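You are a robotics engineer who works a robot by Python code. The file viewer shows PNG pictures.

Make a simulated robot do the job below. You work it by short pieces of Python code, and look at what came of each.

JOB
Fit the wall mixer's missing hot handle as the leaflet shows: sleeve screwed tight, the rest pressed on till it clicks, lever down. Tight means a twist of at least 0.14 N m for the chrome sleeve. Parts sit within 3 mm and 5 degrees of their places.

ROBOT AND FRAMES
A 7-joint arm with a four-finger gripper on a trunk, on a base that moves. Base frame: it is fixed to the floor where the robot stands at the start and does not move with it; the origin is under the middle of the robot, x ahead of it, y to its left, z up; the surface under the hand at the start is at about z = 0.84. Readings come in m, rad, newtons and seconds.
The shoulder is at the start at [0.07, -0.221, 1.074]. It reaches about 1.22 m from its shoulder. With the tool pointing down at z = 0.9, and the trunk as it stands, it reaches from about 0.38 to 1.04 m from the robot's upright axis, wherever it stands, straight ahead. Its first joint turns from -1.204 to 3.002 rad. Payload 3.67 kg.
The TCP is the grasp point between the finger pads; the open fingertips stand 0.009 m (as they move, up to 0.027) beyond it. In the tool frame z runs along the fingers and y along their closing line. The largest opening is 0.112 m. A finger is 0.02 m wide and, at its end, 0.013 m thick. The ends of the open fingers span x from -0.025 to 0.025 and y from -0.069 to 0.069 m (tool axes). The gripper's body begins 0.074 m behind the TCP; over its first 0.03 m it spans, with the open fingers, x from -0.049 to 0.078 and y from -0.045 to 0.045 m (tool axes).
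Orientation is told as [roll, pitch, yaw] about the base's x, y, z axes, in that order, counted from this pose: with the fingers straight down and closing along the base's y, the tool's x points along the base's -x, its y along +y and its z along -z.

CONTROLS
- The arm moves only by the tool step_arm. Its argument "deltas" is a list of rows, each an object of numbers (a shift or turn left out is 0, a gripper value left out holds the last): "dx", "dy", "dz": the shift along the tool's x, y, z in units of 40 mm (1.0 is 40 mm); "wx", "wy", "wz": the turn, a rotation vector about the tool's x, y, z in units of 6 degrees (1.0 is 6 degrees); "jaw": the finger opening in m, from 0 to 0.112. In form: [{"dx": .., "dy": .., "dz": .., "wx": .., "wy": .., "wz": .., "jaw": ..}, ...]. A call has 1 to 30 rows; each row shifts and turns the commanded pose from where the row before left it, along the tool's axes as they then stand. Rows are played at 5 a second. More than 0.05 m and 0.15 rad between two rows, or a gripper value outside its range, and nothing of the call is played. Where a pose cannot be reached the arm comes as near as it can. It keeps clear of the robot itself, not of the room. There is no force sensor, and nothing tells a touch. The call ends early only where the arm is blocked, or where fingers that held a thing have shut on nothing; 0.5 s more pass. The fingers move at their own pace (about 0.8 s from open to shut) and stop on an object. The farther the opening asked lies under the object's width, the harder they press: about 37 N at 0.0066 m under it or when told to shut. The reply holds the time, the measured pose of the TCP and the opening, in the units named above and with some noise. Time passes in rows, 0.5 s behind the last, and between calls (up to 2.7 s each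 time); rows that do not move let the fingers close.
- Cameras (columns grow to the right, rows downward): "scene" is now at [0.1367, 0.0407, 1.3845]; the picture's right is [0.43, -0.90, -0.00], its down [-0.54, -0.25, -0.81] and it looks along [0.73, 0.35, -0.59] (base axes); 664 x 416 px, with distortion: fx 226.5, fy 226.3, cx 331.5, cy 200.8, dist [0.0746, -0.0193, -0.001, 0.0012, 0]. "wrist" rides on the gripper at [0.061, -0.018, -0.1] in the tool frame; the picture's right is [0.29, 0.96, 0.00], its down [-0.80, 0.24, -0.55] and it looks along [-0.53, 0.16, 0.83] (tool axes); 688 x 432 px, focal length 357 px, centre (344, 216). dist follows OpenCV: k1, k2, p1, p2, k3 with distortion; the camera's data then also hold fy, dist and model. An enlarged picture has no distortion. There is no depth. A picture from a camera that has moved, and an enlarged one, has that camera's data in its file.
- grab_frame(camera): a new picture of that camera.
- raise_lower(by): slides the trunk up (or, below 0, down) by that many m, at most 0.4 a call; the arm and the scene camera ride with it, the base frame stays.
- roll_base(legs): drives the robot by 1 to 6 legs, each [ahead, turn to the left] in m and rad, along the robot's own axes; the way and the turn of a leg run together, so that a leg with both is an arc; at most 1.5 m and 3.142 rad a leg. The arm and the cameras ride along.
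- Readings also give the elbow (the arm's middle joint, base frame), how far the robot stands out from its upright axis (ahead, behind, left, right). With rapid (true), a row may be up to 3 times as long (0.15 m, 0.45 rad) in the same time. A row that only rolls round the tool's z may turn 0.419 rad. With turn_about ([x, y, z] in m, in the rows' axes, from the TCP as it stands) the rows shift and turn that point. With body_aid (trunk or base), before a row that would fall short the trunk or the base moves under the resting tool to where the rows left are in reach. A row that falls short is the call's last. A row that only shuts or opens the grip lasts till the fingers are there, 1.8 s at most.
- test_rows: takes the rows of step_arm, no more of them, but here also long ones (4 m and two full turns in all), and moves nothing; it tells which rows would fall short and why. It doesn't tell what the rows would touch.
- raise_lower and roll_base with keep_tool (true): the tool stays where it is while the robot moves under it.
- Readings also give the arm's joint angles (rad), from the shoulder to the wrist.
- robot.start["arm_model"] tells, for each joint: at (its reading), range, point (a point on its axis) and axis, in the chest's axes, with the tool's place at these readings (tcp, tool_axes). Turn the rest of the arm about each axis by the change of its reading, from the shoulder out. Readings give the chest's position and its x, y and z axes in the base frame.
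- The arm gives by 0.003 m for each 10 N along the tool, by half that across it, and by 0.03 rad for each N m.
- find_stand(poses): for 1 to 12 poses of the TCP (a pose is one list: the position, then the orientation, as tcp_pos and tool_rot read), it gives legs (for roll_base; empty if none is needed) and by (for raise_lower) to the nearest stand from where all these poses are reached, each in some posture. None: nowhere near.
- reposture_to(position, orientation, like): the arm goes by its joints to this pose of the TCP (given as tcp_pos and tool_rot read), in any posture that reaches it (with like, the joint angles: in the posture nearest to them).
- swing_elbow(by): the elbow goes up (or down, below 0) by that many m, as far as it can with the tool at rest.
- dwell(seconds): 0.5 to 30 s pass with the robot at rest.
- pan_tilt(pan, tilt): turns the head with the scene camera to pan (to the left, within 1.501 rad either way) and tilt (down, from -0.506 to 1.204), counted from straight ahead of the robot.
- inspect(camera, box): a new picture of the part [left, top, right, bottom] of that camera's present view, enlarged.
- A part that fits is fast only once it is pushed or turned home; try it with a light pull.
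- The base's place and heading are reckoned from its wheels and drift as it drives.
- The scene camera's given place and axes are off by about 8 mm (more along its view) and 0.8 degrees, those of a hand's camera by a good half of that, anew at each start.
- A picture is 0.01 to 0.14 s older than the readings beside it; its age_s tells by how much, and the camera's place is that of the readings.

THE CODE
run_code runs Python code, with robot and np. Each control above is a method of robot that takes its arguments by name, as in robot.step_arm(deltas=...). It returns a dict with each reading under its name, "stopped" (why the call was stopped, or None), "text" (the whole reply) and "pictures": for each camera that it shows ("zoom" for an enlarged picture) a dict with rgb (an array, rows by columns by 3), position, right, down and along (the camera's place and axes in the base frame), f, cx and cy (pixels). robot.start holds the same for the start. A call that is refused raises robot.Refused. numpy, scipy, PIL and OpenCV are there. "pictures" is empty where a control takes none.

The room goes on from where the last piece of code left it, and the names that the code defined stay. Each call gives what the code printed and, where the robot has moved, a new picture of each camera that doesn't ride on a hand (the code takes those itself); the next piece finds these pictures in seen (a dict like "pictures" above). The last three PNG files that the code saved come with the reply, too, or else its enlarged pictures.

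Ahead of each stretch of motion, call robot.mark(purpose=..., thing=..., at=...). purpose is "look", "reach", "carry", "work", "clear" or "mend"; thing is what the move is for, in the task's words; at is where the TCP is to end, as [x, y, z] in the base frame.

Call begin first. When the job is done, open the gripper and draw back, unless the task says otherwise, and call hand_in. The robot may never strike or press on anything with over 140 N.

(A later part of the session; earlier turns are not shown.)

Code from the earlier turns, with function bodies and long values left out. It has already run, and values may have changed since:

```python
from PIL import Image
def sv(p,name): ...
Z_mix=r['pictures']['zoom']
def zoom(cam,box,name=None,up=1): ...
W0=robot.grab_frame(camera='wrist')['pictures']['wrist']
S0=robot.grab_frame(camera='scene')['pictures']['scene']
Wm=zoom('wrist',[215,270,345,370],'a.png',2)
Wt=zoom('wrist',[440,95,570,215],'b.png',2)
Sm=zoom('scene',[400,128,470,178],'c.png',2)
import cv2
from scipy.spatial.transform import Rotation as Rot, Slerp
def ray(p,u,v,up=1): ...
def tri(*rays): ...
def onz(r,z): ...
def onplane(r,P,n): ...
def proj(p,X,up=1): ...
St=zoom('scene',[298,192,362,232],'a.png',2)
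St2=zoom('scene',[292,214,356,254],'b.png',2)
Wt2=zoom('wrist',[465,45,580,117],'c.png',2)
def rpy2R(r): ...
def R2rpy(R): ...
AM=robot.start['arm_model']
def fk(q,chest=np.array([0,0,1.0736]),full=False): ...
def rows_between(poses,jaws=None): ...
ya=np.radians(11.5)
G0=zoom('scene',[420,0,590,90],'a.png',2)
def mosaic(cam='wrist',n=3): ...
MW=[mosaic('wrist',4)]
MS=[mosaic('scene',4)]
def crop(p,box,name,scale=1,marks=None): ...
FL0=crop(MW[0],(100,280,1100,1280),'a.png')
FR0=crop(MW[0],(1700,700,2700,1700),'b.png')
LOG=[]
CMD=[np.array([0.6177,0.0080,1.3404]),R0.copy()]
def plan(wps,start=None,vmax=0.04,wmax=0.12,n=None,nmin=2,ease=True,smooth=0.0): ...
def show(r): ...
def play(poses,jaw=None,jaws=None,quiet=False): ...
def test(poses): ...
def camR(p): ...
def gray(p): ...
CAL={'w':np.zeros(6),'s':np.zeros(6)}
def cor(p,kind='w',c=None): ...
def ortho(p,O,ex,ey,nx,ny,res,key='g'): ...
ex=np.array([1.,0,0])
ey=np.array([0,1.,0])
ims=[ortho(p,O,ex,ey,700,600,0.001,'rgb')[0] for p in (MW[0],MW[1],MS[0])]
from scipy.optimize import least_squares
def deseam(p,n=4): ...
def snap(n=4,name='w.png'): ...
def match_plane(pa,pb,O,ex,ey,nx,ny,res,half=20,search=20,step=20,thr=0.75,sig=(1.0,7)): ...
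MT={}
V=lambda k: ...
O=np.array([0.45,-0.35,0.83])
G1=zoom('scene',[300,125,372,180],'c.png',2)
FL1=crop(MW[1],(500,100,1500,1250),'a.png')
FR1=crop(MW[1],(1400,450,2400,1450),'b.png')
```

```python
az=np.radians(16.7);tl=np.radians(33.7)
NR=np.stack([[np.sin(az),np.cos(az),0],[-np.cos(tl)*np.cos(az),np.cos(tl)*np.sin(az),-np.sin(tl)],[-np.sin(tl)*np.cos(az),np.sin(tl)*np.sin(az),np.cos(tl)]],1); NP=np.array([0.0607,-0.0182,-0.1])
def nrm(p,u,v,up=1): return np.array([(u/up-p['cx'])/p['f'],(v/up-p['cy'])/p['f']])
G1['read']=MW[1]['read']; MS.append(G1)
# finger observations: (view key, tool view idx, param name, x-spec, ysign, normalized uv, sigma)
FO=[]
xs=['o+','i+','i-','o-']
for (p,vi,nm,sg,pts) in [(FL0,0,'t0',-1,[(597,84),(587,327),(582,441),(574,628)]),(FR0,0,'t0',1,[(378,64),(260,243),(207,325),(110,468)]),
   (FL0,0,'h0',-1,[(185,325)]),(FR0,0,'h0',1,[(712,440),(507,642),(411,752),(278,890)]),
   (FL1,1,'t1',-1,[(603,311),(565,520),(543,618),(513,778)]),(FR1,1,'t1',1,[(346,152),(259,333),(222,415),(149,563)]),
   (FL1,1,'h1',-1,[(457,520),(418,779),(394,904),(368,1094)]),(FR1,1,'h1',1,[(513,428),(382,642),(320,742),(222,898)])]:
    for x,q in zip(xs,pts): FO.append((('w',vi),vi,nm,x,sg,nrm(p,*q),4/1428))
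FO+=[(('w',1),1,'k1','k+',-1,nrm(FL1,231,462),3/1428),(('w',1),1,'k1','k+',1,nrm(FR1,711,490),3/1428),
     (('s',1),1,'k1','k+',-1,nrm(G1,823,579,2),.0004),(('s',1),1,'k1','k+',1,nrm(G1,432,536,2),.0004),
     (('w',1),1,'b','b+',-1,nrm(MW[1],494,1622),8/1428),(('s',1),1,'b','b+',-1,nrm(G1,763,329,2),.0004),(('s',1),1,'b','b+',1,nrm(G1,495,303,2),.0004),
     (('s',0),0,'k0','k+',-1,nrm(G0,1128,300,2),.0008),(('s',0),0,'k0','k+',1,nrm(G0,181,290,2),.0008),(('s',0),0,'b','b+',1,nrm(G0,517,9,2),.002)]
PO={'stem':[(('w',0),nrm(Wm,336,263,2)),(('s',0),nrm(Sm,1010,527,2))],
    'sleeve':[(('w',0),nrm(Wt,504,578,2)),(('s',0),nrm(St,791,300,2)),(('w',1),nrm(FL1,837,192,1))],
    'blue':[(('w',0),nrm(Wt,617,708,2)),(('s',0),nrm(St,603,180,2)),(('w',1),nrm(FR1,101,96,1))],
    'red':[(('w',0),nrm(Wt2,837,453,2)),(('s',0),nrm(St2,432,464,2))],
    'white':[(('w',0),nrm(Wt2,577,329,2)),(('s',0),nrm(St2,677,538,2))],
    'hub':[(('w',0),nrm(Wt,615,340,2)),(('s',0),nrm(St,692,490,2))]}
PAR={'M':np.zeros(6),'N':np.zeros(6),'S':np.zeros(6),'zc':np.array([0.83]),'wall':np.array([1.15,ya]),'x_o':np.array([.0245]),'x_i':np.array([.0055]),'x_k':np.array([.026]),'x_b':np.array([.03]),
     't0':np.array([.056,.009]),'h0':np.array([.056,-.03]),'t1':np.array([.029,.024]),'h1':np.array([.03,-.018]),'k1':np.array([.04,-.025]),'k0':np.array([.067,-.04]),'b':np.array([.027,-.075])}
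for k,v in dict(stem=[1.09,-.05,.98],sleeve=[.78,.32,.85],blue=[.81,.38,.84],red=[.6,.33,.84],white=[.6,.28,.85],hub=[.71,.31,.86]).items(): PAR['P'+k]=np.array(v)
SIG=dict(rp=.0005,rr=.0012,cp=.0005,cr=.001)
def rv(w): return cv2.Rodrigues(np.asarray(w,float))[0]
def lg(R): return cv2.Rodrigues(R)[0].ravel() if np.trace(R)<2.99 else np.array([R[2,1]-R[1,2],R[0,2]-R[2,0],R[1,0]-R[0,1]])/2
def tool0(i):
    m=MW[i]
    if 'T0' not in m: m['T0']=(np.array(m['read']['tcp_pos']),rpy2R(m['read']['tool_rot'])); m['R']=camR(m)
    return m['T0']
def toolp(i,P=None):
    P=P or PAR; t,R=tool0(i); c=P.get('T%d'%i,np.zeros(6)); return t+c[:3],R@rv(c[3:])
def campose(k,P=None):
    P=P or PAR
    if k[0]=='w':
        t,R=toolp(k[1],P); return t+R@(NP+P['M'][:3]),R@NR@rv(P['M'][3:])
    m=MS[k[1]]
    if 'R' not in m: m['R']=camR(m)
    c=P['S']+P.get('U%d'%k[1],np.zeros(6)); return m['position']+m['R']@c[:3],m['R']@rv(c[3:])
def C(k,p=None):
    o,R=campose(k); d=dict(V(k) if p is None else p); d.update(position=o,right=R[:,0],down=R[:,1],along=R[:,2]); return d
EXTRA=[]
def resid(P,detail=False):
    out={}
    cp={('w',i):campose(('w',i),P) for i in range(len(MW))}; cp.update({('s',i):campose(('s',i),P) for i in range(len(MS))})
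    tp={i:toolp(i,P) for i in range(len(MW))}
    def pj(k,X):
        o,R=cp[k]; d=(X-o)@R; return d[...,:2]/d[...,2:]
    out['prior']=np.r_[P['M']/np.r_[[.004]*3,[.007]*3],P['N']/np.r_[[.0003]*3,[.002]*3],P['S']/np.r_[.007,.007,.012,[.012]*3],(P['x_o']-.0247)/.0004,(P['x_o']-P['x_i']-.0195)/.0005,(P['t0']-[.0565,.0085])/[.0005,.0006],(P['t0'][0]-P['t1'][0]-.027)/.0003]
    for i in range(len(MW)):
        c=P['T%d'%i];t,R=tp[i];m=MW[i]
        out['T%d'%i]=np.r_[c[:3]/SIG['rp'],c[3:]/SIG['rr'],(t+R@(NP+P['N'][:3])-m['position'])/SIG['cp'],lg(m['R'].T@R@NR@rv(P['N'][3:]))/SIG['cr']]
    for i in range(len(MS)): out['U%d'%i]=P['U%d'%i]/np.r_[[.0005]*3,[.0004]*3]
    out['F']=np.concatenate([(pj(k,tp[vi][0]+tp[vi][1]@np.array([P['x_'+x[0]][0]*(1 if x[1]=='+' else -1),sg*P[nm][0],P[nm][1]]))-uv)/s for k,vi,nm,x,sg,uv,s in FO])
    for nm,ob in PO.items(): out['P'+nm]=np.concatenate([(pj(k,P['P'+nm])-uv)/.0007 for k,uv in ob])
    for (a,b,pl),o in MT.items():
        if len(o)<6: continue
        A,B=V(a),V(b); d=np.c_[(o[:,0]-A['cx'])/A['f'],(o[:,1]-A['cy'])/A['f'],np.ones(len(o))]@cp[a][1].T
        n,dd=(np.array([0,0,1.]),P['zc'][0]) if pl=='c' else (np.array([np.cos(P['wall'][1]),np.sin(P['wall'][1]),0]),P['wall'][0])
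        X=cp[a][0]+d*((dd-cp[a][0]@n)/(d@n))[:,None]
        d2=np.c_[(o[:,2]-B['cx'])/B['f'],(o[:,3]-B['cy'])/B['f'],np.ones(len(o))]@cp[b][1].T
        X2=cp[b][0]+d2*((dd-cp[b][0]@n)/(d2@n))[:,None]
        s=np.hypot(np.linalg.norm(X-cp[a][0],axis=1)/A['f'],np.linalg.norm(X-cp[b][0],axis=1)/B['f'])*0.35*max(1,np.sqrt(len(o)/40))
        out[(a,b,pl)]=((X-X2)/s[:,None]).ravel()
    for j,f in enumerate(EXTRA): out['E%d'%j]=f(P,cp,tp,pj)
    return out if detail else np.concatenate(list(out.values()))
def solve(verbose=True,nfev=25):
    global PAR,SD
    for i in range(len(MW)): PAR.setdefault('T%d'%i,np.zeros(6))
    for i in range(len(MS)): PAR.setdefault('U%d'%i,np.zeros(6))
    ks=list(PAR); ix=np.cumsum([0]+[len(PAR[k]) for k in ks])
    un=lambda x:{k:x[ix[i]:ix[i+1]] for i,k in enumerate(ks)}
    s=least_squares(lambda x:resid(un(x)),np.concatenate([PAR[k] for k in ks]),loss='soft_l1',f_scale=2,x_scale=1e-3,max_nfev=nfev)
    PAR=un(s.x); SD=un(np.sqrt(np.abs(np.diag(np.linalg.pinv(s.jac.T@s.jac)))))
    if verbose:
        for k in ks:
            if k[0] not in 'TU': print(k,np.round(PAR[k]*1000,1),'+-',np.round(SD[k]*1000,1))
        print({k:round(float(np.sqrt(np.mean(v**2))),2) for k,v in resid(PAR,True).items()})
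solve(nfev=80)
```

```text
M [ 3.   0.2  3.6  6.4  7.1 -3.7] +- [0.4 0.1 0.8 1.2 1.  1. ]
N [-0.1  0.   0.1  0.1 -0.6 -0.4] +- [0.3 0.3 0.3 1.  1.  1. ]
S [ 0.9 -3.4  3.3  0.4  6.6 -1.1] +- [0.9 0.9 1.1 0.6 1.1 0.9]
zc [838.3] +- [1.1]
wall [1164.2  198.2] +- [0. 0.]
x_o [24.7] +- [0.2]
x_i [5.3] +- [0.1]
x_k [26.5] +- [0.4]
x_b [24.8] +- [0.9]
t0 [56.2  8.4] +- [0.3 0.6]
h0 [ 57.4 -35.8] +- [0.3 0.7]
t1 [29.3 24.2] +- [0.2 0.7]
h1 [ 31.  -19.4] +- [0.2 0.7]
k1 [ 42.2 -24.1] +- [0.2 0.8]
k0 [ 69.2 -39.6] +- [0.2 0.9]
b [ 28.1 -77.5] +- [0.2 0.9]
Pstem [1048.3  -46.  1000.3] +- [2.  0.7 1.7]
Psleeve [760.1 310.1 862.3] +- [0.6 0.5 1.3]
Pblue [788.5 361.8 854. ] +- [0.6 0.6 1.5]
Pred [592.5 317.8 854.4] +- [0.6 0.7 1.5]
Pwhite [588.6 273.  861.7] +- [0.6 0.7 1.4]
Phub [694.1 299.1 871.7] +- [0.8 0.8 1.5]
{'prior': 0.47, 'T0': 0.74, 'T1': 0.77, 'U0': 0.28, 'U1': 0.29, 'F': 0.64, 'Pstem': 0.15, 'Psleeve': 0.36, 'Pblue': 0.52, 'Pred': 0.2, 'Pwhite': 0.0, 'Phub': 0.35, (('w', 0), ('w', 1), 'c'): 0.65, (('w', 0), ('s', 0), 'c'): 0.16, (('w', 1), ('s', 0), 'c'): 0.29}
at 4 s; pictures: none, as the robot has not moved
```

```python
EXTRA.append(lambda P,cp,tp,pj:(P['wall']-[1.13,ya])/[.05,.02])
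cFL1=C(('w',1),FL1); cSt=C(('s',0),St); cSt2=C(('s',0),St2); cWt=C(('w',0),Wt); cWt2=C(('w',0),Wt2); c1=C(('w',1))
zs=PAR['Psleeve'][2]
print('sleeve top dia',np.linalg.norm(onz(ray(cFL1,734,190),zs)-onz(ray(cFL1,939,190),zs)),'outer',np.linalg.norm(onz(ray(cFL1,729,182),zs-.003)-onz(ray(cFL1,944,182),zs-.003)),'hole',np.linalg.norm(onz(ray(cFL1,789,191),zs)-onz(ray(cFL1,885,191),zs)))
print('divider corner',tri(ray(cFL1,838,40),ray(cSt,797,424,2)),tri(ray(c1,829,126,2),ray(cSt,476,375,2)))
print('rim corner',tri(ray(c1,563,287,2),ray(cSt,1003,163,2)),tri(ray(c1,790,349,2),ray(cSt,495,97,2)))
print('rim right',[onz(ray(cFL1,*q),.849) for q in [(703,0),(660,200),(612,420)]])
for z in (.84,.842,.844): print('sleeve bottom near',onz(ray(cFL1,835,58),z),'hub bottom near',onz(ray(cSt,692,675,2),z))
from scipy.optimize import least_squares as lsq
def fitcirc(obs,c0,r0,n=np.array([0,0,1.]),fixz=None):
    def f(x):
        c=x[:3]
        return np.r_[[np.linalg.norm(onplane(rr,c,n)-c)-x[3] for rr in obs],[] if fixz is None else [(c@n-fixz)*10]]
    s=lsq(f,np.r_[c0,r0],x_scale=1e-3); return s.x,np.std(s.fun)
obs=[ray(c1,*q,2) for q in [(35,0),(100,90),(180,147),(255,164),(330,146),(380,70),(394,0)]]+[ray(cWt,*q,2) for q in [(104,680),(300,513),(440,635),(245,807),(160,563),(385,745)]]
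print('glass rim',fitcirc(obs,[.75,.21,.96],.035))
print('lever end',tri(ray(cWt,905,128,2),ray(cSt,293,692,2)))
```

```text
sleeve top dia 0.03593618321609083 outer 0.038005877103964615 hole 0.016834787786721175
divider corner (array([0.7399, 0.2997, 0.8523]), [0.0003, 0.0003]) (array([0.6951, 0.2718, 0.97  ]), [0.0776, 0.0776])
rim corner (array([0.7449, 0.2339, 0.961 ]), [0.0412, 0.0412]) (array([0.6999, 0.2819, 1.0079]), [0.0651, 0.0651])
rim right [array([0.746 , 0.2763, 0.849 ]), array([0.7796, 0.2831, 0.849 ]), array([0.8228, 0.2917, 0.849 ])]
sleeve bottom near [0.7442 0.3008 0.84  ] hub bottom near [0.684  0.2944 0.84  ]
sleeve bottom near [0.7439 0.3007 0.842 ] hub bottom near [0.682  0.2935 0.842 ]
sleeve bottom near [0.7437 0.3006 0.844 ] hub bottom near [0.68   0.2926 0.844 ]
glass rim (array([0.7513, 0.2133, 0.971 , 0.0336]), np.float64(0.004543247858433482))
lever end (array([0.633 , 0.3428, 0.8591]), [0.0003, 0.0003])
at 4 s; pictures: none, as the robot has not moved
```

```python
print('divider corner',tri(ray(c1,829,126,.5),ray(cSt,476,375,2)))
print('rim corner',tri(ray(c1,563,287,.5),ray(cSt,1003,163,2)),tri(ray(c1,790,349,.5),ray(cSt,495,97,2)))
obs=[ray(c1,*q,.5) for q in [(35,0),(100,90),(180,147),(255,164),(330,146),(380,70),(394,0)]]+[ray(cWt,*q,2) for q in [(104,680),(300,513),(440,635),(245,807),(160,563),(385,745)]]
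print('glass rim',fitcirc(obs,[.75,.21,.96],.035))
nw=np.array([np.cos(ya),np.sin(ya),0]); lw=np.array([-np.sin(ya),np.cos(ya),0])
S=PAR['Psleeve']
for nm,q in dict(div=[0.7399,0.2997,0.8523],rim=[0.7796,0.2831,0.849],glass=fitcirc(obs,[.75,.21,.96],.035)[0][:3]).items(): print(nm,(q-S)@nw,(q-S)@lw)
```

```text
divider corner (array([0.7284, 0.3585, 0.8516]), [0.0001, 0.0001])
rim corner (array([0.832 , 0.2982, 0.8498]), [0.0006, 0.0006]) (array([0.8111, 0.3966, 0.8487]), [0.0004, 0.0004])
glass rim (array([0.7531, 0.2126, 0.9709, 0.0342]), np.float64(0.0005130265795165855))
div -0.021888861897487583 -0.006193298977202801
rim 0.013704641164633836 -0.030374956070271297
glass -0.026280855533196517 -0.09414133677781554
at 4 s; pictures: none, as the robot has not moved
```

```python
Rg=rpy2R([0,0,np.radians(-3.5)])
S=PAR['Psleeve'].copy()
robot.mark(purpose='reach',thing='chrome sleeve',at=[float(S[0]),float(S[1]),0.878])
ps=plan([(np.array([S[0],S[1],0.95]),Rg),(np.array([S[0],S[1],0.902]),Rg)],vmax=0.03,wmax=0.1,smooth=1)
print(len(ps),test(ps))
r=play(ps,jaw=0.05); print(r['text'])
m=snap()
G2=zoom('scene',[305,172,377,227],'c.png',2)
```

```text
8 every row is in reach
t 5.5 stopped None tcp [0.7608 0.3105 0.9024] rot [0.0, 0.005, -0.058] jaw 0.0492 
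 q [2.145, -0.305, 0.771, 1.171, -0.55, -1.096, 1.021] elbow [0.4948, -0.044, 1.317] chest [0.0006, 0.0004, 1.0737] base [0.0016, -0.001, 0.001] 
 meas-cmd(tool,mm) [-0.6616  0.4082 -0.4   ] mrad [ 0.0077  5.     -3.0865]
t: 5.5
tcp_pos: [0.7608, 0.3105, 0.9024]
tool_rot: [0.0, 0.005, -0.058]
grip_width: 0.0492
joint angles: [2.145, -0.305, 0.771, 1.171, -0.55, -1.096, 1.021]
elbow: [0.4948, -0.044, 1.317]
joints allow a turn about the tool's z of: [0.175, -4.189]
trunk travel left (down, up): [-0.522, 0.318]
robot x, y, heading: [0.0016, -0.001, 0.001]
stands out: [0.827, 0.28, 0.377, 0.306]
chest position: [0.0006, 0.0004, 1.0737]
chest axes: [[1.0, 0.0, -0.0002], [0.0, 1.0, 0.0], [0.0002, 0.0, 1.0]]
head pan, tilt: [0.443, 0.635]
view 2 [0.7011 0.2963 1.004 ]
at 6 s; pictures: scene, w.png, c.png
```

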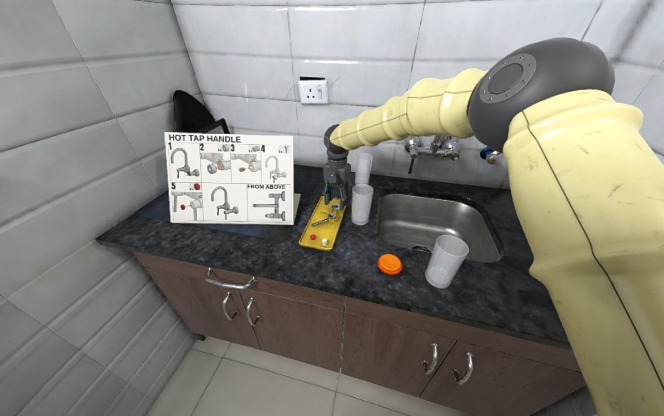

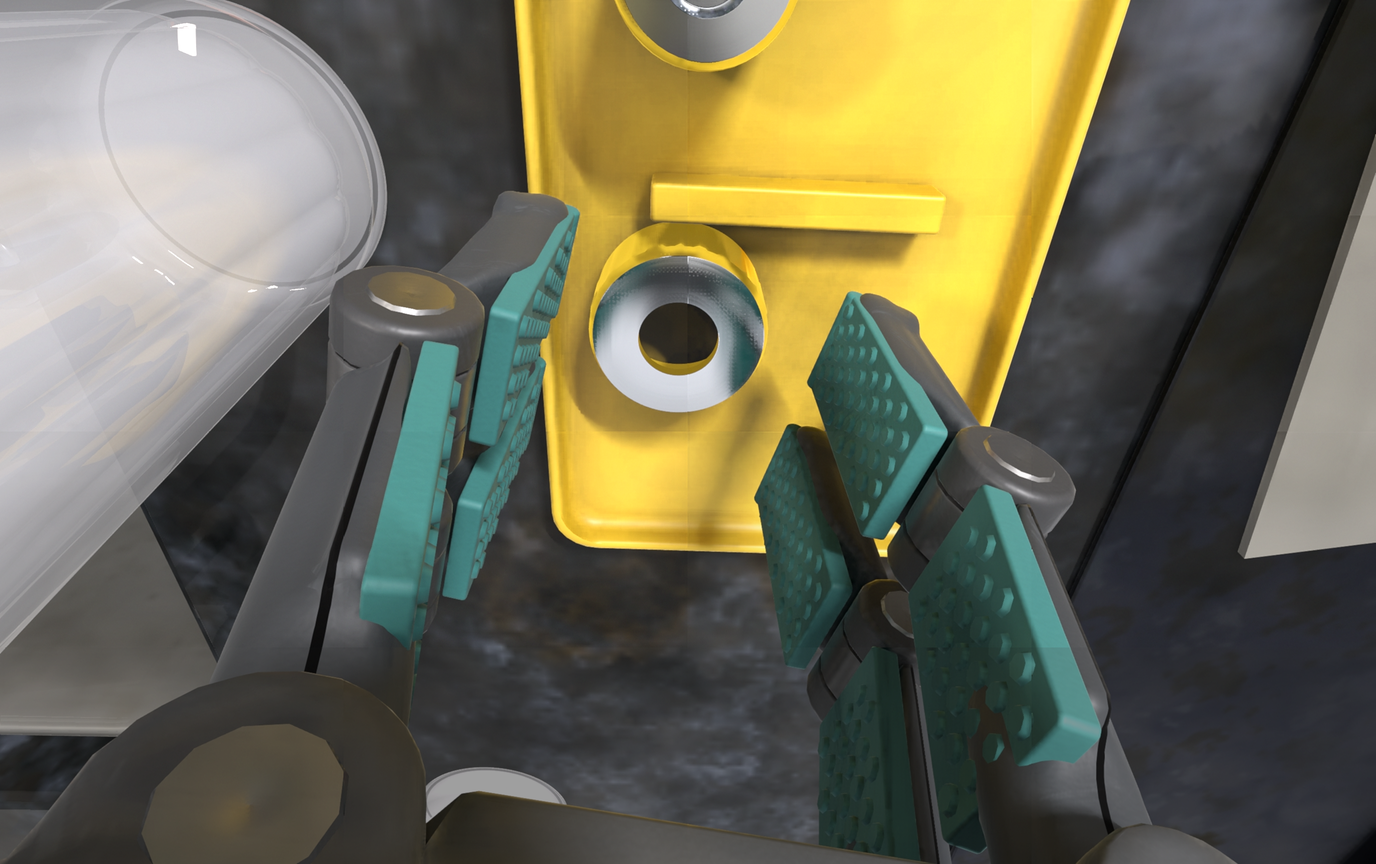

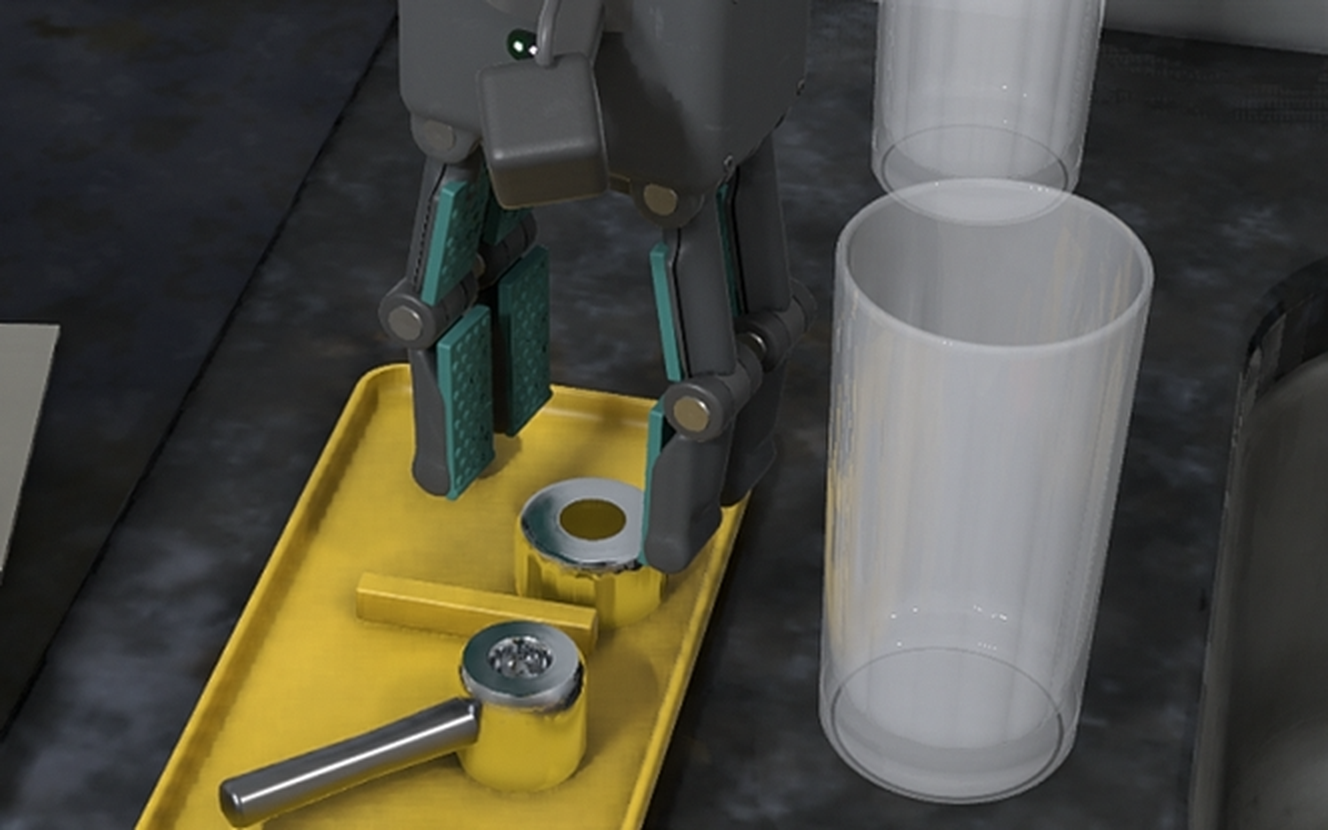

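```python
MS.append(G2)
def addmatch(a,bs,pl='c',res=0.001,reg=None,**kw):
    for b in bs:
        if pl=='c':
            x0,y0,x1,y1=reg or (0.45,-0.35,1.25,0.55)
            o=match_plane(C(a),C(b),np.array([x0,y0,PAR['zc'][0]]),ex,ey,int((x1-x0)/res),int((y1-y0)/res),res,**kw)
        else:
            d,an=PAR['wall']; n=np.array([np.cos(an),np.sin(an),0]); l=np.array([-n[1],n[0],0]); x0,y0,x1,y1=reg or (-0.62,0.84,0.25,1.4)
            o=match_plane(C(a),C(b),d*n+x0*l+np.array([0,0,y0]),l,np.array([0,0,1.]),int((x1-x0)/res),int((y1-y0)/res),res,**kw)
        if len(o)>=8: MT[(a,b,pl)]=o; print(a,b,pl,len(o),o[:,6:].mean(0),o[:,6:8].std(0))
        else: print(a,b,pl,'few',len(o))
addmatch(('w',2),[('w',0),('s',0)],search=8,step=14,half=15)
addmatch(('w',2),[('w',1)],res=0.0005,reg=(0.65,0.15,1.1,0.5),search=10,step=25,half=25)
PO['sleeve']+=[(('w',2),nrm(MW[2],678.5,339.3,.5)),(('s',2),nrm(G2,592.5,519,2))]
PAR['k2']=np.array([.038,-.023]);PAR['t2']=np.array([.025,.025])
FO+=[(('w',2),2,'k2','k+',-1,nrm(MW[2],414,290.5,.5),3/1428),(('w',2),2,'k2','k+',1,nrm(MW[2],1022,454,.5),3/1428),
     (('s',2),2,'k2','k+',-1,nrm(G2,691.5,413,2),.0004),(('s',2),2,'k2','k+',1,nrm(G2,404.5,321,2),.0004),
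     (('s',2),2,'b','b+',-1,nrm(G2,659,200,2),.0004),(('s',2),2,'b','b+',1,nrm(G2,437,136,2),.0004)]
for x,q in zip(xs,[(849,294),(808,384),(788,425),(755,498)]): FO.append((('w',2),2,'t2',x,1,nrm(MW[2],*q,.5),4/1428))
FO.append((('w',2),2,'t2','o+',-1,nrm(MW[2],578.5,213,.5),4/1428))
solve()
for i in range(3):
    t,R=toolp(i); P,Rc=MW[i]['cmd']; print(i,'est-cmd',(t-P)*1000,lg(R@Rc.T)*1000, resid(PAR,True)['T%d'%i])
t,R=toolp(2); print('sleeve in tool',R.T@(PAR['Psleeve']-t))
c2=C(('w',2)); print('div',tri(ray(c2,653,219,.5),ray(C(('s',2)),594,615,2)), 'rim',tri(ray(c2,566,532,.5),ray(C(('s',0),St),1003,163,2),ray(C(('w',1)),563,287,.5)))
```

```text
('w', 2) ('w', 0) c 61 [-0.8509 -0.4868  0.9442] [0.1595 0.179 ]
('w', 2) ('s', 0) c 41 [-0.7349 -0.6743  0.9227] [0.5294 0.5938]
('w', 2) ('w', 1) c 55 [-1.7258 -1.09    0.9501] [0.2113 0.1724]
M [ 3.3  0.2  3.5  5.4  6.6 -3.7] +- [0.3 0.1 0.8 0.9 0.9 0.9]
N [-0.2  0.1 -0.  -0.  -0.7 -0.2] +- [0.3 0.3 0.3 0.8 0.8 0.8]
S [ 0.9 -3.9  3.7  0.6  6.5 -1.5] +- [0.8 0.8 1.  0.5 1.  0.8]
zc [839.6] +- [0.9]
wall [1130.   200.7] +- [50. 20.]
x_o [24.7] +- [0.1]
x_i [5.3] +- [0.1]
x_k [26.7] +- [0.3]
x_b [26.5] +- [0.6]
t0 [56.3  8.5] +- [0.3 0.6]
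h0 [ 57.6 -35.8] +- [0.3 0.7]
t1 [29.3 24.2] +- [0.2 0.7]
h1 [ 31.  -19.4] +- [0.2 0.7]
k1 [ 42.2 -24.3] +- [0.2 0.8]
k0 [ 69.1 -40. ] +- [0.2 0.8]
b [ 28.  -78.1] +- [0.1 0.8]
Pstem [1047.9  -45.7 1001.5] +- [1.9 0.6 1.6]
Psleeve [760.3 310.1 863.6] +- [0.5 0.3 1. ]
Pblue [788.5 361.6 855.1] +- [0.6 0.5 1.3]
Pred [592.7 317.5 855.6] +- [0.6 0.7 1.3]
Pwhite [588.8 272.8 862.9] +- [0.6 0.6 1.3]
Phub [694.2 298.8 872.9] +- [0.7 0.7 1.4]
k2 [ 37.6 -23.3] +- [0.2 0.8]
t2 [24.9 25. ] +- [0.2 0.8]
{'prior': 0.46, 'T0': 0.8, 'T1': 0.9, 'T2': 1.04, 'U0': 0.14, 'U1': 0.12, 'U2': 0.06, 'F': 0.72, 'Pstem': 0.14, 'Psleeve': 0.47, 'Pblue': 0.56, 'Pred': 0.23, 'Pwhite': 0.03, 'Phub': 0.36, (('w', 0), ('w', 1), 'c'): 0.68, (('w', 0), ('s', 0), 'c'): 0.17, (('w', 1), ('s', 0), 'c'): 0.29, (('w', 2), ('w', 0), 'c'): 0.49, (('w', 2), ('s', 0), 'c'): 0.83, (('w', 2), ('w', 1), 'c'): 0.46, 'E0': 0.0}
0 est-cmd [ 0.21   -0.1913  0.3558] [0.1907 0.2013 1.3798] [ 0.82    1.2175  0.9116 -0.9928  1.0005 -1.1503 -0.6686  0.1238 -0.0289 -0.3438 -0.2146  0.9208]
1 est-cmd [0.7047 0.4558 0.6107] [-3.5888 -2.335   0.934 ] [ 0.4094 -0.4885 -1.1785  0.8196 -0.4746  0.2933  0.8823  1.0456  2.0163  0.4592  0.1956 -0.8222]
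2 est-cmd [0.763  0.0895 0.5377] [-0.0694  4.9591  2.5887] [ 0.1555 -0.5551  0.2755  0.3026 -0.0448  0.4156 -2.3447 -1.2936 -2.2733 -0.1029  0.1915 -0.0246]
sleeve in tool [ 0.0004 -0.0001  0.0389]
div (array([0.7406, 0.3002, 0.851 ]), [0.0003, 0.0003]) rim (array([0.8307, 0.2969, 0.8516]), [0.0022, 0.0005, 0.0018])
at 6 s; pictures: none, as the robot has not moved
```

```python
SIG.update(cp=.0008,rp=.0004,cr=.0007,rr=.0012)
Pg=CMD[0]+np.array([-0.0005,0,-0.0238]); Rg2=rpy2R([0,-0.004,np.radians(-3.5)])
robot.mark(purpose='reach',thing='chrome sleeve',at=Pg.tolist())
ps=plan([(Pg,Rg2)],vmax=0.012); n=len(ps)-1
ps+= [ps[-1]]*3
r=play(ps,jaws=[None]*n+[0.042,0.036,0.029])
m=snap()
G3=zoom('scene',[305,172,377,227],'c.png',2)
```

```text
t 7.9 stopped None tcp [0.7603 0.3099 0.8803] rot [0.003, -0.001, -0.059] jaw 0.0358 
 q [2.101, -0.288, 0.801, 1.185, -0.632, -1.08, 1.066] elbow [0.5065, -0.0478, 1.3] chest [0.0006, 0.0004, 1.0738] base [0.0016, -0.001, 0.001] 
 meas-cmd(tool,mm) [-0.7066 -0.1906 -2.0972] mrad [-3.0052  3.0031 -2.082 ]
view 3 [0.6993 0.2956 0.9796]
at 8 s; pictures: scene, w.png, c.png
```

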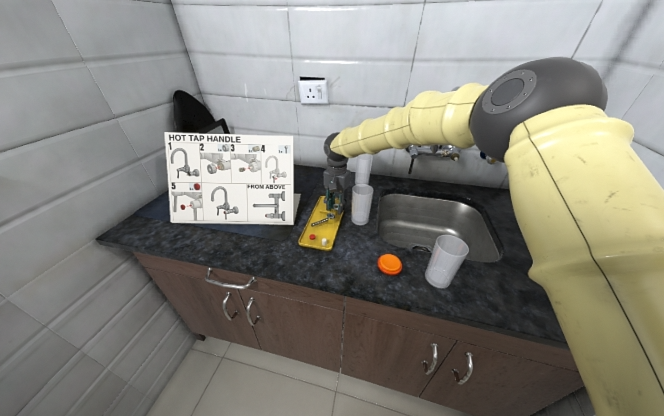

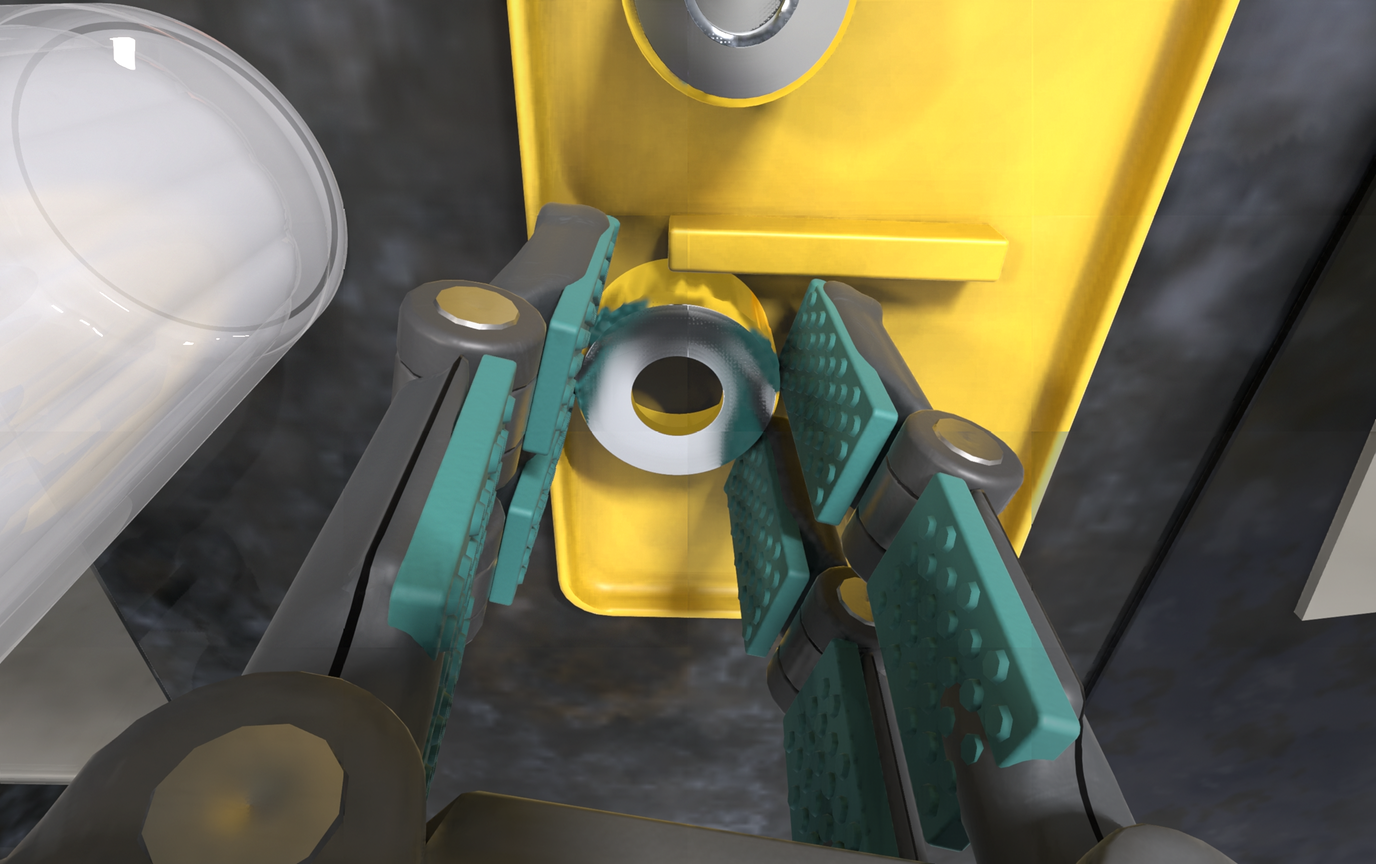

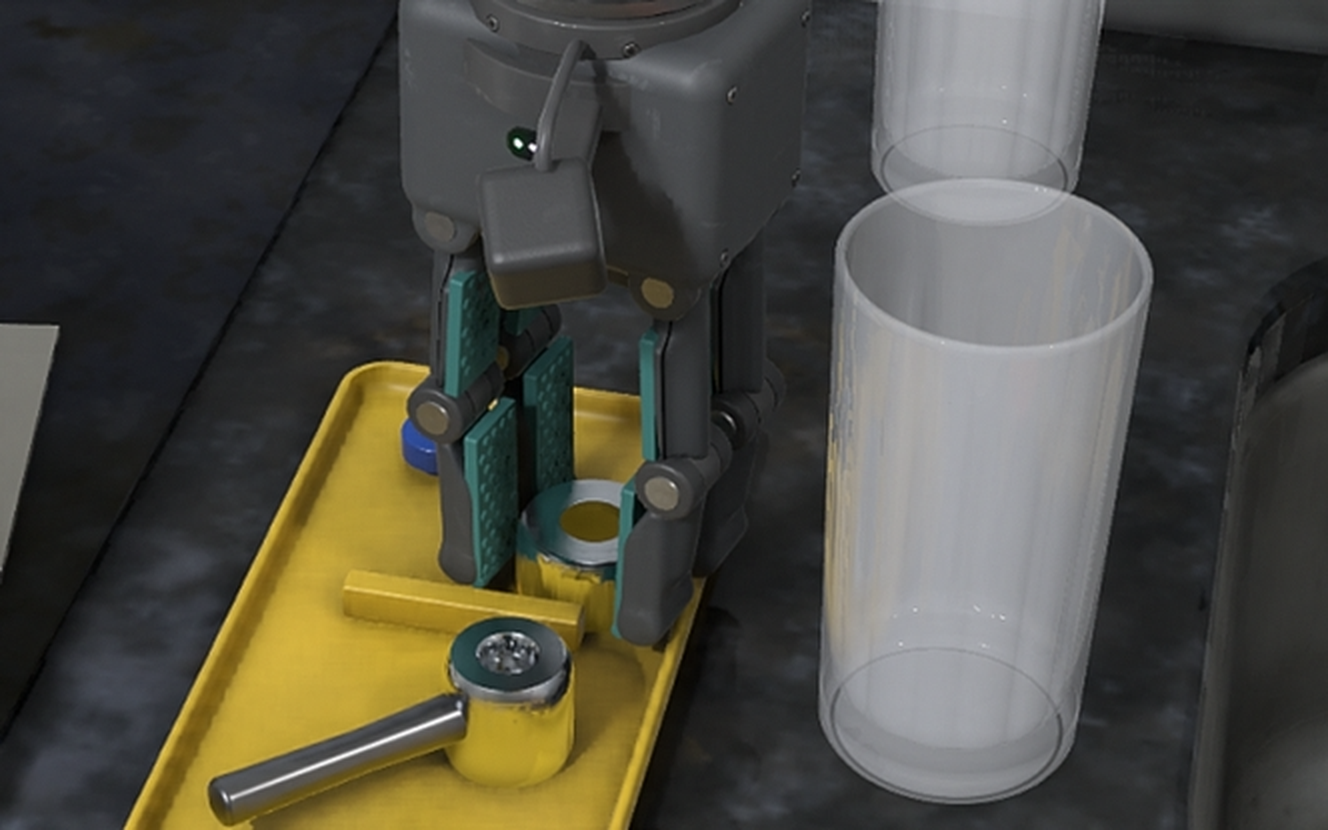

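```python
def Rw(phi,an=None,tilt=0):
    an=ya if an is None else an
    return rpy2R([0,-np.pi/2+tilt,an])@rv([0,0,phi])   # phi=0: camera below; +90: camera left?
print(Rw(np.pi/2)[:,0])
RNG=np.array(AM['range'])
def ik(P,R,q0,chest=np.array([0,0,1.0736]),w=0.01):
    def f(q):
        p,r=fk(q,chest); return np.r_[(p-P)*10,Rot.from_matrix(R.T@r).as_rotvec()*3,(q-q0)*w]
    s=lsq(f,np.clip(q0,RNG[:,0]+1e-3,RNG[:,1]-1e-3),bounds=(RNG[:,0],RNG[:,1])); return s.x,np.abs(s.fun[:6]).max()
T=PAR['Pstem'].copy(); pre=T-0.13*nw
for q0 in ([2.1,0,0.3,1.3,0,0.7,0],[1.9,0.2,0.8,1.3,-0.5,0.7,0],[1.9,0.2,0.8,1.3,2.5,-0.7,0],[1.9,0.2,0.8,1.3,-2.5,-0.7,0],[1.5,0.5,1.5,1.3,-2.5,-0.7,0]):
    q,e=ik(pre,Rw(0),np.array(q0)); print(q,round(e,4),fk(q,full=True)[2][3])
up=(CMD[0]+[0,0,0.17],CMD[1])
for phi in (-170,-135,-90,-45,0,45,90,135,170):
    ps=plan([up,(pre,Rw(np.radians(phi)))],n=20,ease=False)
    print(phi,test(ps)[:150])
```

```text
[-0.1994  0.9799 -0.    ]
[ 2.3415 -0.0042  0.2078  1.8887 -0.0577  1.1007 -0.1195] 0.0 [ 0.4679 -0.2115  1.4103]
[ 2.2577  0.2474  0.4325  1.8887 -0.095   1.0787 -0.4404] 0.0 [ 0.4837 -0.3337  1.3702]
[ 1.6017  0.7218  1.34    1.878   2.8623 -0.9703  1.8755] 0.22 [ 0.4838 -0.5382  1.0782]
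[ 0.7927  0.4658  2.5656  1.8696 -2.8623 -0.8509  0.5284] 0.4498 [ 0.4287 -0.4371  0.7632]
[ 0.7927  0.4658  2.5656  1.8696 -2.8623 -0.8509  0.5284] 0.4498 [ 0.4287 -0.4371  0.7632]
-170 every row is in reach
-135 would fall short: row 19, 20 (row 19: joint 5 at its end (1 is at the shoulder); short by 0.011 m and 0.07 rad; another posture of the arm reaches the
-90 would fall short: row 19, 20 (row 19: joint 5 at its end (1 is at the shoulder); short by 0.019 m and 0.105 rad; another posture of the arm reaches th
-45 would fall short: row 19, 20 (row 19: joint 5 at its end (1 is at the shoulder); short by 0.026 m and 0.122 rad; another posture of the arm reaches th
0 would fall short: row 18, 19, 20 (row 18: joint 5 at its end (1 is at the shoulder); short by 0.008 m and 0.035 rad; another posture of the arm reache
45 would fall short: row 18, 19, 20 (row 18: joint 5 at its end (1 is at the shoulder); short by 0.009 m and 0.052 rad; another posture of the arm reache
90 every row is in reach
135 every row is in reach
170 every row is in reach
at 8 s; pictures: scene
```

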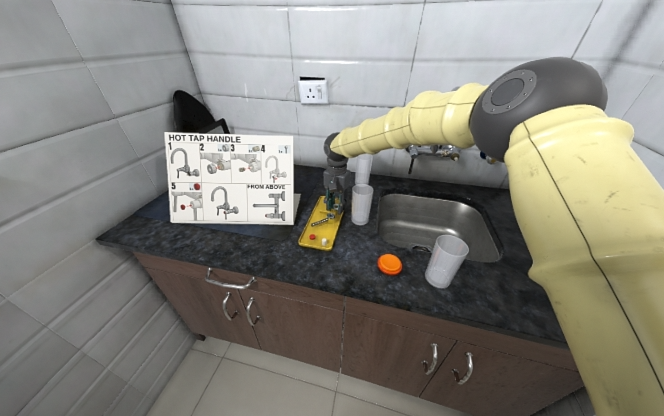

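```python
cWm=C(('w',0),Wm);cSm=C(('s',0),Sm);cW0=C(('w',0),W0);cS0=C(('s',0),S0)
spout=tri(ray(cWm,600,375,2),ray(cSm,892,172,2))[0]; cold=tri(ray(cWm,1073,300,2),ray(cSm,331,463,2))[0]
g3=tri(ray(cW0,577,44,2),ray(cS0,904,493,2))[0]; g2=tri(ray(cW0,851,608,2),ray(cS0,729,313,2))[0]; g1=np.array([.7531,.2126,.972])
lb=onz(ray(cS0,587,450,2),.84); lb2=onz(ray(cS0,601,389,2),.84); ln=np.cross(lb2-lb,[0,0,1]); lt=onplane(ray(cS0,586,272,2),lb,ln)
valve=tri(ray(cW0,331,615,2),ray(C(('s',0),Z_mix),581,274))[0]
print(spout,cold,g3,g2,lb,lt,valve)
for nm,q in dict(spout=spout,cold=cold,valve=valve).items(): print(nm,(q-T)@nw,(q-T)@lw,(q-T)[2])
OB={}
for nm,g in (('g1',g1),('g2',g2),('g3',g3)): OB[nm]=np.array([[g[0]+.037*np.cos(a),g[1]+.037*np.sin(a),z,0.001] for a in np.linspace(0,6.28,24) for z in np.linspace(.84,.975,8)])
OB['spout']=np.array([np.r_[spout+[0,0,h],.013] for h in np.linspace(0,.07,8)]+[np.r_[spout+[0,0,.06]+.078*((1-np.cos(a))*nw+[0,0,np.sin(a)]),.013] for a in np.linspace(0,3.14,20)]+[np.r_[spout+.156*nw+[0,0,h],.016] for h in np.linspace(-.12,.06,12)])
OB['cold']=np.array([np.r_[cold+a*nw,.016] for a in np.linspace(0.01,.1,8)]+[np.r_[cold+.012*nw-[0,0,a],.006] for a in np.linspace(0,.08,8)])
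OB['valve']=np.array([np.r_[valve+a*nw,.025] for a in np.linspace(0.015,.06,4)])
ll=onz(ray(cS0,342,447,2),.84)
OB['leaf']=np.array([np.r_[lb+(lt-lb)*a+(ll-lb)*b,.003] for a in np.linspace(0,1,20) for b in (0,.05,.1,.2)])
GP=np.array([[x,y,z,.01] for x in(-.016,.016) for y in(-.03,.03) for z in(.018,0,-.02,-.05)]+[[0,0,.025,.02]]+[[x,y,z,.012] for x in(-.037,0,.025) for y in(-.035,0,.035) for z in(-.086,-.11,-.135)]+[[.063,-.018,-.11,.024],[0,0,-.17,.04],[0,0,-.222,.05]])
def clear(P,R,elb=None,extra=None):
    G=GP if extra is None else np.r_[GP,extra]
    pts=np.c_[P+G[:,:3]@R.T,G[:,3]]
    if elb is not None:
        w=P-.222*R[:,2]; pts=np.r_[pts,[np.r_[w+(elb-w)*a,.045+.02*a] for a in np.linspace(0,1,12)]]
    return {k:float((np.linalg.norm(pts[:,None,:3]-o[None,:,:3],axis=2)-pts[:,None,3]-o[None,:,3]).min()) for k,o in OB.items()}
def jpath(qa,qb,extra=None,pr=True):
    res=[]
    for s in np.linspace(0,1,41):
        P,R,pts=fk(qa+(qb-qa)*s,full=True); res.append(clear(P,R,pts[3],extra))
        if pr and round(s*40)%8==0: print(round(s,1),P,R[:,2])
    return {k:round(min(x[k] for x in res),3) for k in OB}
def cpath(ps,extra=None):
    res=[clear(P,R,None,extra) for P,R in ps]; return {k:round(min(x[k] for x in res),3) for k in OB}
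qn=np.array(LOG[-1]['r']['joint angles'])
upP=np.array([0.755,0.295,1.07]); qa,_=ik(upP,CMD[1],qn)
Rp=Rw(np.radians(-80),tilt=np.radians(10)); Pp=T-0.15*Rp[:,2]
qb,e=ik(Pp,Rp,np.array([2.25,0.1,0.45,1.8,-0.1,1.0,-1.6])); print(qa,qb,e); print(jpath(qa,qb))
```

```text
[0.9291 0.0056 1.1174] [1.0159 0.0988 1.001 ] [ 0.6103 -0.0583  0.9704] [0.9882 0.2849 0.9742] [0.6257 0.4147 0.84  ] [0.767  0.4775 1.1044] [ 1.1171 -0.1702  0.9904]
spout -0.10620606450101577 0.07394596760021259 0.11593048837773035
cold -0.002627602159350954 0.14791452237361832 -0.00045913140564191046
valve 0.04295034791825267 -0.1358036228925734 -0.011055287985297424
[ 2.2798 -0.2221  0.9067  1.1279 -0.5577 -1.3132  1.0143] [ 2.4328  0.1168  0.3026  1.9362  0.0139  0.8548 -1.6899] 9.401537892567335e-06
0.0 [0.755 0.295 1.07 ] [ 0.004  -0.0002 -1.    ]
0.2 [0.7974 0.2821 1.0301] [ 0.1442  0.2565 -0.9557]
0.4 [0.8422 0.2432 1.0091] [ 0.3352  0.4454 -0.8302]
0.6 [0.8839 0.1704 1.0046] [ 0.5699  0.5135 -0.6415]
0.8 [0.9099 0.0617 1.0122] [ 0.8034  0.4272 -0.4147]
1.0 [ 0.9032 -0.0751  1.0275] [ 0.965   0.1963 -0.1736]
{'g1': 0.026, 'g2': 0.069, 'g3': 0.059, 'spout': 0.043, 'cold': 0.063, 'valve': 0.184, 'leaf': 0.124}
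at 8 s; pictures: none, as the robot has not moved
```

```python
upP=np.array([0.745,0.30,1.10]); qa,_=ik(upP,CMD[1],qn); print(jpath(qa,qb,pr=False))
robot.mark(purpose='carry',thing='chrome sleeve',at=(T-0.01*nw).tolist())
ps=plan([(CMD[0]+[0,0.001,0.13],CMD[1]),(upP,CMD[1])],smooth=1.5); print(test(ps))
r=play(ps)
qa=np.array(r['joint angles']); cl=jpath(qa,qb,pr=False); print(cl)
def repost(P,R,q):
    r=robot.reposture_to(position=[float(x) for x in P],orientation=[float(x) for x in R2rpy(R)],like=[float(x) for x in q])
    CMD[0]=np.array(P,float);CMD[1]=R.copy(); LOG.append(dict(r={a:b for a,b in r.items() if a!='pictures'},cmd=(CMD[0].copy(),CMD[1].copy()))); show(r); return r
if r['stopped'] is None and r['grip_width']>0.033 and min(cl.values())>0.03:
    r=repost(Pp,Rp,qb); print(r['text'])
m=snap()
```

```text
{'g1': 0.042, 'g2': 0.073, 'g3': 0.059, 'spout': 0.04, 'cold': 0.063, 'valve': 0.184, 'leaf': 0.124}
every row is in reach
t 10.0 stopped None tcp [0.7463 0.3004 1.1015] rot [0.003, -0.001, -0.059] jaw 0.0358 
 q [2.307, -0.223, 0.93, 1.11, -0.545, -1.356, 1.018] elbow [0.454, -0.0762, 1.3945] chest [0.0007, 0.0004, 1.0738] base [0.0016, -0.001, 0.001] 
 meas-cmd(tool,mm) [-1.2791  0.4786 -1.4949] mrad [-3.0052  3.0031 -2.082 ]
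{'g1': 0.042, 'g2': 0.072, 'g3': 0.059, 'spout': 0.04, 'cold': 0.063, 'valve': 0.184, 'leaf': 0.124}
Traceback (most recent call last):
  File "code21", line 11, in <module>
    r=repost(Pp,Rp,qb); print(r['text'])
  File "code21", line 8, in repost
    r=robot.reposture_to(position=[float(x) for x in P],orientation=[float(x) for x in R2rpy(R)],like=[float(x) for x in q])
Refused: it found no way there; nothing moved
at 10 s; pictures: scene
```

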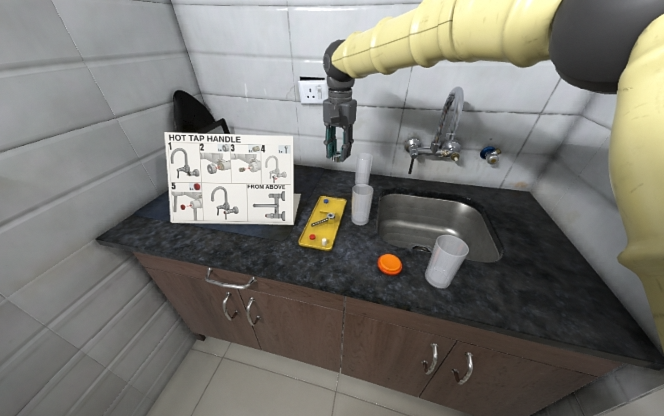

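```python
done=False
for dist,tl_,phi in [(0.18,20,-80),(0.2,25,-80),(0.2,25,-30),(0.24,25,-30),(0.26,30,0)]:
    Rp=Rw(np.radians(phi),tilt=np.radians(tl_)); Pp=T-dist*Rp[:,2]
    qb,e=ik(Pp,Rp,np.array([2.45,0.1,0.35,1.8,-0.1,.6,np.radians(phi)-.2])); cl=jpath(qa,qb,pr=False); print(dist,tl_,phi,Pp,qb,cl)
    if min(cl.values())<0.035 or qb[5]<0.2: continue
    try:
        r=repost(Pp,Rp,qb); print(r['text']); done=True; break
    except robot.Refused as e: print(e)
if done: m=snap()
```

```text
0.18 20 -80 [ 0.8822 -0.0794  1.0631] [ 2.5831  0.04    0.2355  1.9568  0.0633  0.5784 -1.6039] {'g1': 0.031, 'g2': 0.104, 'g3': 0.122, 'spout': 0.022, 'cold': 0.095, 'valve': 0.208, 'leaf': 0.125}
0.2 25 -80 [ 0.8703 -0.0818  1.086 ] [ 2.6551  0.0145  0.2135  1.9544  0.0753  0.4236 -1.5737] {'g1': 0.038, 'g2': 0.121, 'g3': 0.152, 'spout': 0.013, 'cold': 0.113, 'valve': 0.224, 'leaf': 0.125}
0.2 25 -30 [ 0.8703 -0.0818  1.086 ] [ 2.6552  0.0144  0.2135  1.9542  0.0753  0.4234 -0.701 ] {'g1': 0.041, 'g2': 0.122, 'g3': 0.143, 'spout': 0.022, 'cold': 0.113, 'valve': 0.224, 'leaf': 0.125}
0.24 25 -30 [ 0.8348 -0.089   1.1029] [ 2.7291  0.0273  0.2123  2.0354  0.0751  0.4295 -0.6976] {'g1': 0.043, 'g2': 0.14, 'g3': 0.135, 'spout': 0.033, 'cold': 0.139, 'valve': 0.26, 'leaf': 0.125}
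0.26 30 0 [ 0.8273 -0.0905  1.1315] [ 2.7955  0.0024  0.1928  2.0044  0.0657  0.2501 -0.1319] {'g1': 0.054, 'g2': 0.155, 'g3': 0.145, 'spout': 0.042, 'cold': 0.159, 'valve': 0.276, 'leaf': 0.125}
it found no way there; nothing moved
at 10 s; pictures: scene
```

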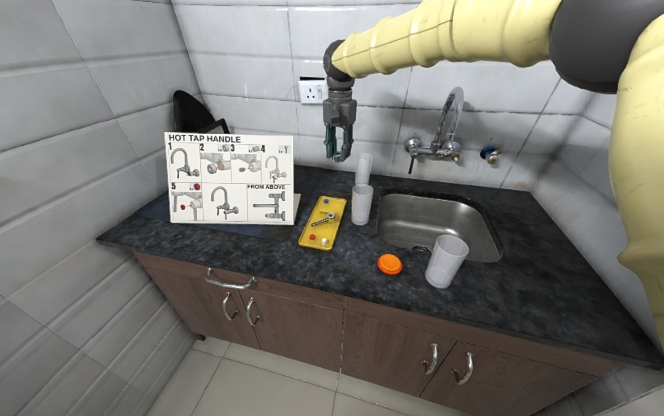

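```python
Rp=Rw(np.radians(-80),tilt=np.radians(10)); Pp=T-0.15*Rp[:,2]
qb,e=ik(Pp,Rp,np.array([2.25,0.1,0.45,1.8,-0.1,1.0,-1.6]))
def sweep(qa,qb,A,B,bulge=np.zeros(3),N=24):
    fa,fb=fk(qa),fk(qb); da,db=A[0]-fa[0],B[0]-fb[0]; ra,rb=lg(A[1]@fa[1].T),lg(B[1]@fb[1].T); out=[]
    for s in np.linspace(0,1,N+1)[1:]:
        P,R=fk(qa+(qb-qa)*s); out.append((P+da*(1-s)+db*s+np.array(bulge)*np.sin(np.pi*s),rv(ra*(1-s)+rb*s)@R))
    out[-1]=(np.array(B[0]),B[1]); return out
def follow(ps,q):
    Q=[q]
    for P,R in ps[1:]: Q.append(ik(P,R,Q[-1])[0])
    return np.array(Q)
wps=sweep(qa,qb,CMD,(Pp,Rp),bulge=[-0.03,-0.01,0.02])
ps=plan(wps,vmax=0.045,wmax=0.145); print(len(ps),cpath(ps)); Q=follow(ps,qa); print(Q[::4],Q[-1])
print(test(ps))
probe=[(T-0.08*nw,Rw(np.radians(-80))),(T-0.08*nw,Rw(np.radians(-80),an=ya+.5)),(T-0.08*nw,Rw(np.radians(-80),an=ya-.5))]
sub=lambda ps,k:[ps[i] for i in np.unique(np.linspace(0,len(ps)-1,k).round().astype(int))]
print(test(sub(ps,27)+probe))
print(test(sub(ps,26)+[(T-0.08*nw,Rw(np.radians(-155))),(T-0.0*nw,Rw(np.radians(-155))),(T,Rw(0)),(T,Rw(np.radians(170)))]))
```

```text
22 {'g1': 0.033, 'g2': 0.107, 'g3': 0.059, 'spout': 0.037, 'cold': 0.084, 'valve': 0.184, 'leaf': 0.125}
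[[ 2.307  -0.223   0.93    1.11   -0.545  -1.356   1.018 ]
 [ 2.2626 -0.0785  0.9965  1.2912 -0.6848 -1.0587  0.7262]
 [ 2.2256  0.1021  0.9963  1.5103 -0.9563 -0.6596  0.4141]
 [ 2.2875  0.202   0.8106  1.6954 -1.7297 -0.2747  0.6793]
 [ 2.1067  0.4745  0.9576  1.8351 -2.6482 -0.6104  0.8197]
 [ 1.4755  0.7383  1.701   1.9249 -2.8623 -0.9965 -0.0463]] [ 1.5059  0.7506  1.6658  1.9291 -2.8623 -0.9989 -0.047 ]
would fall short: row 20 (row 20: joint 5 at its end (1 is at the shoulder); short by 0.008 m and 0.052 rad; another posture of the arm reaches the last pose; with body_aid the robot looks for a place from which the rows are in reach)
would fall short: row 20, 21, 22, 23, 24 (row 20: joint 5 at its end (1 is at the shoulder); short by 0.008 m and 0.052 rad; another posture of the arm reaches the last pose; with body_aid the robot looks for a place from which the rows are in reach)
would fall short: row 20, 21, 22, 23, 24, 25 (row 20: joint 5 at its end (1 is at the shoulder); short by 0.008 m and 0.052 rad; another posture of the arm reaches the last pose; with body_aid the robot looks for a place from which the rows are in reach)
at 10 s; pictures: scene
```

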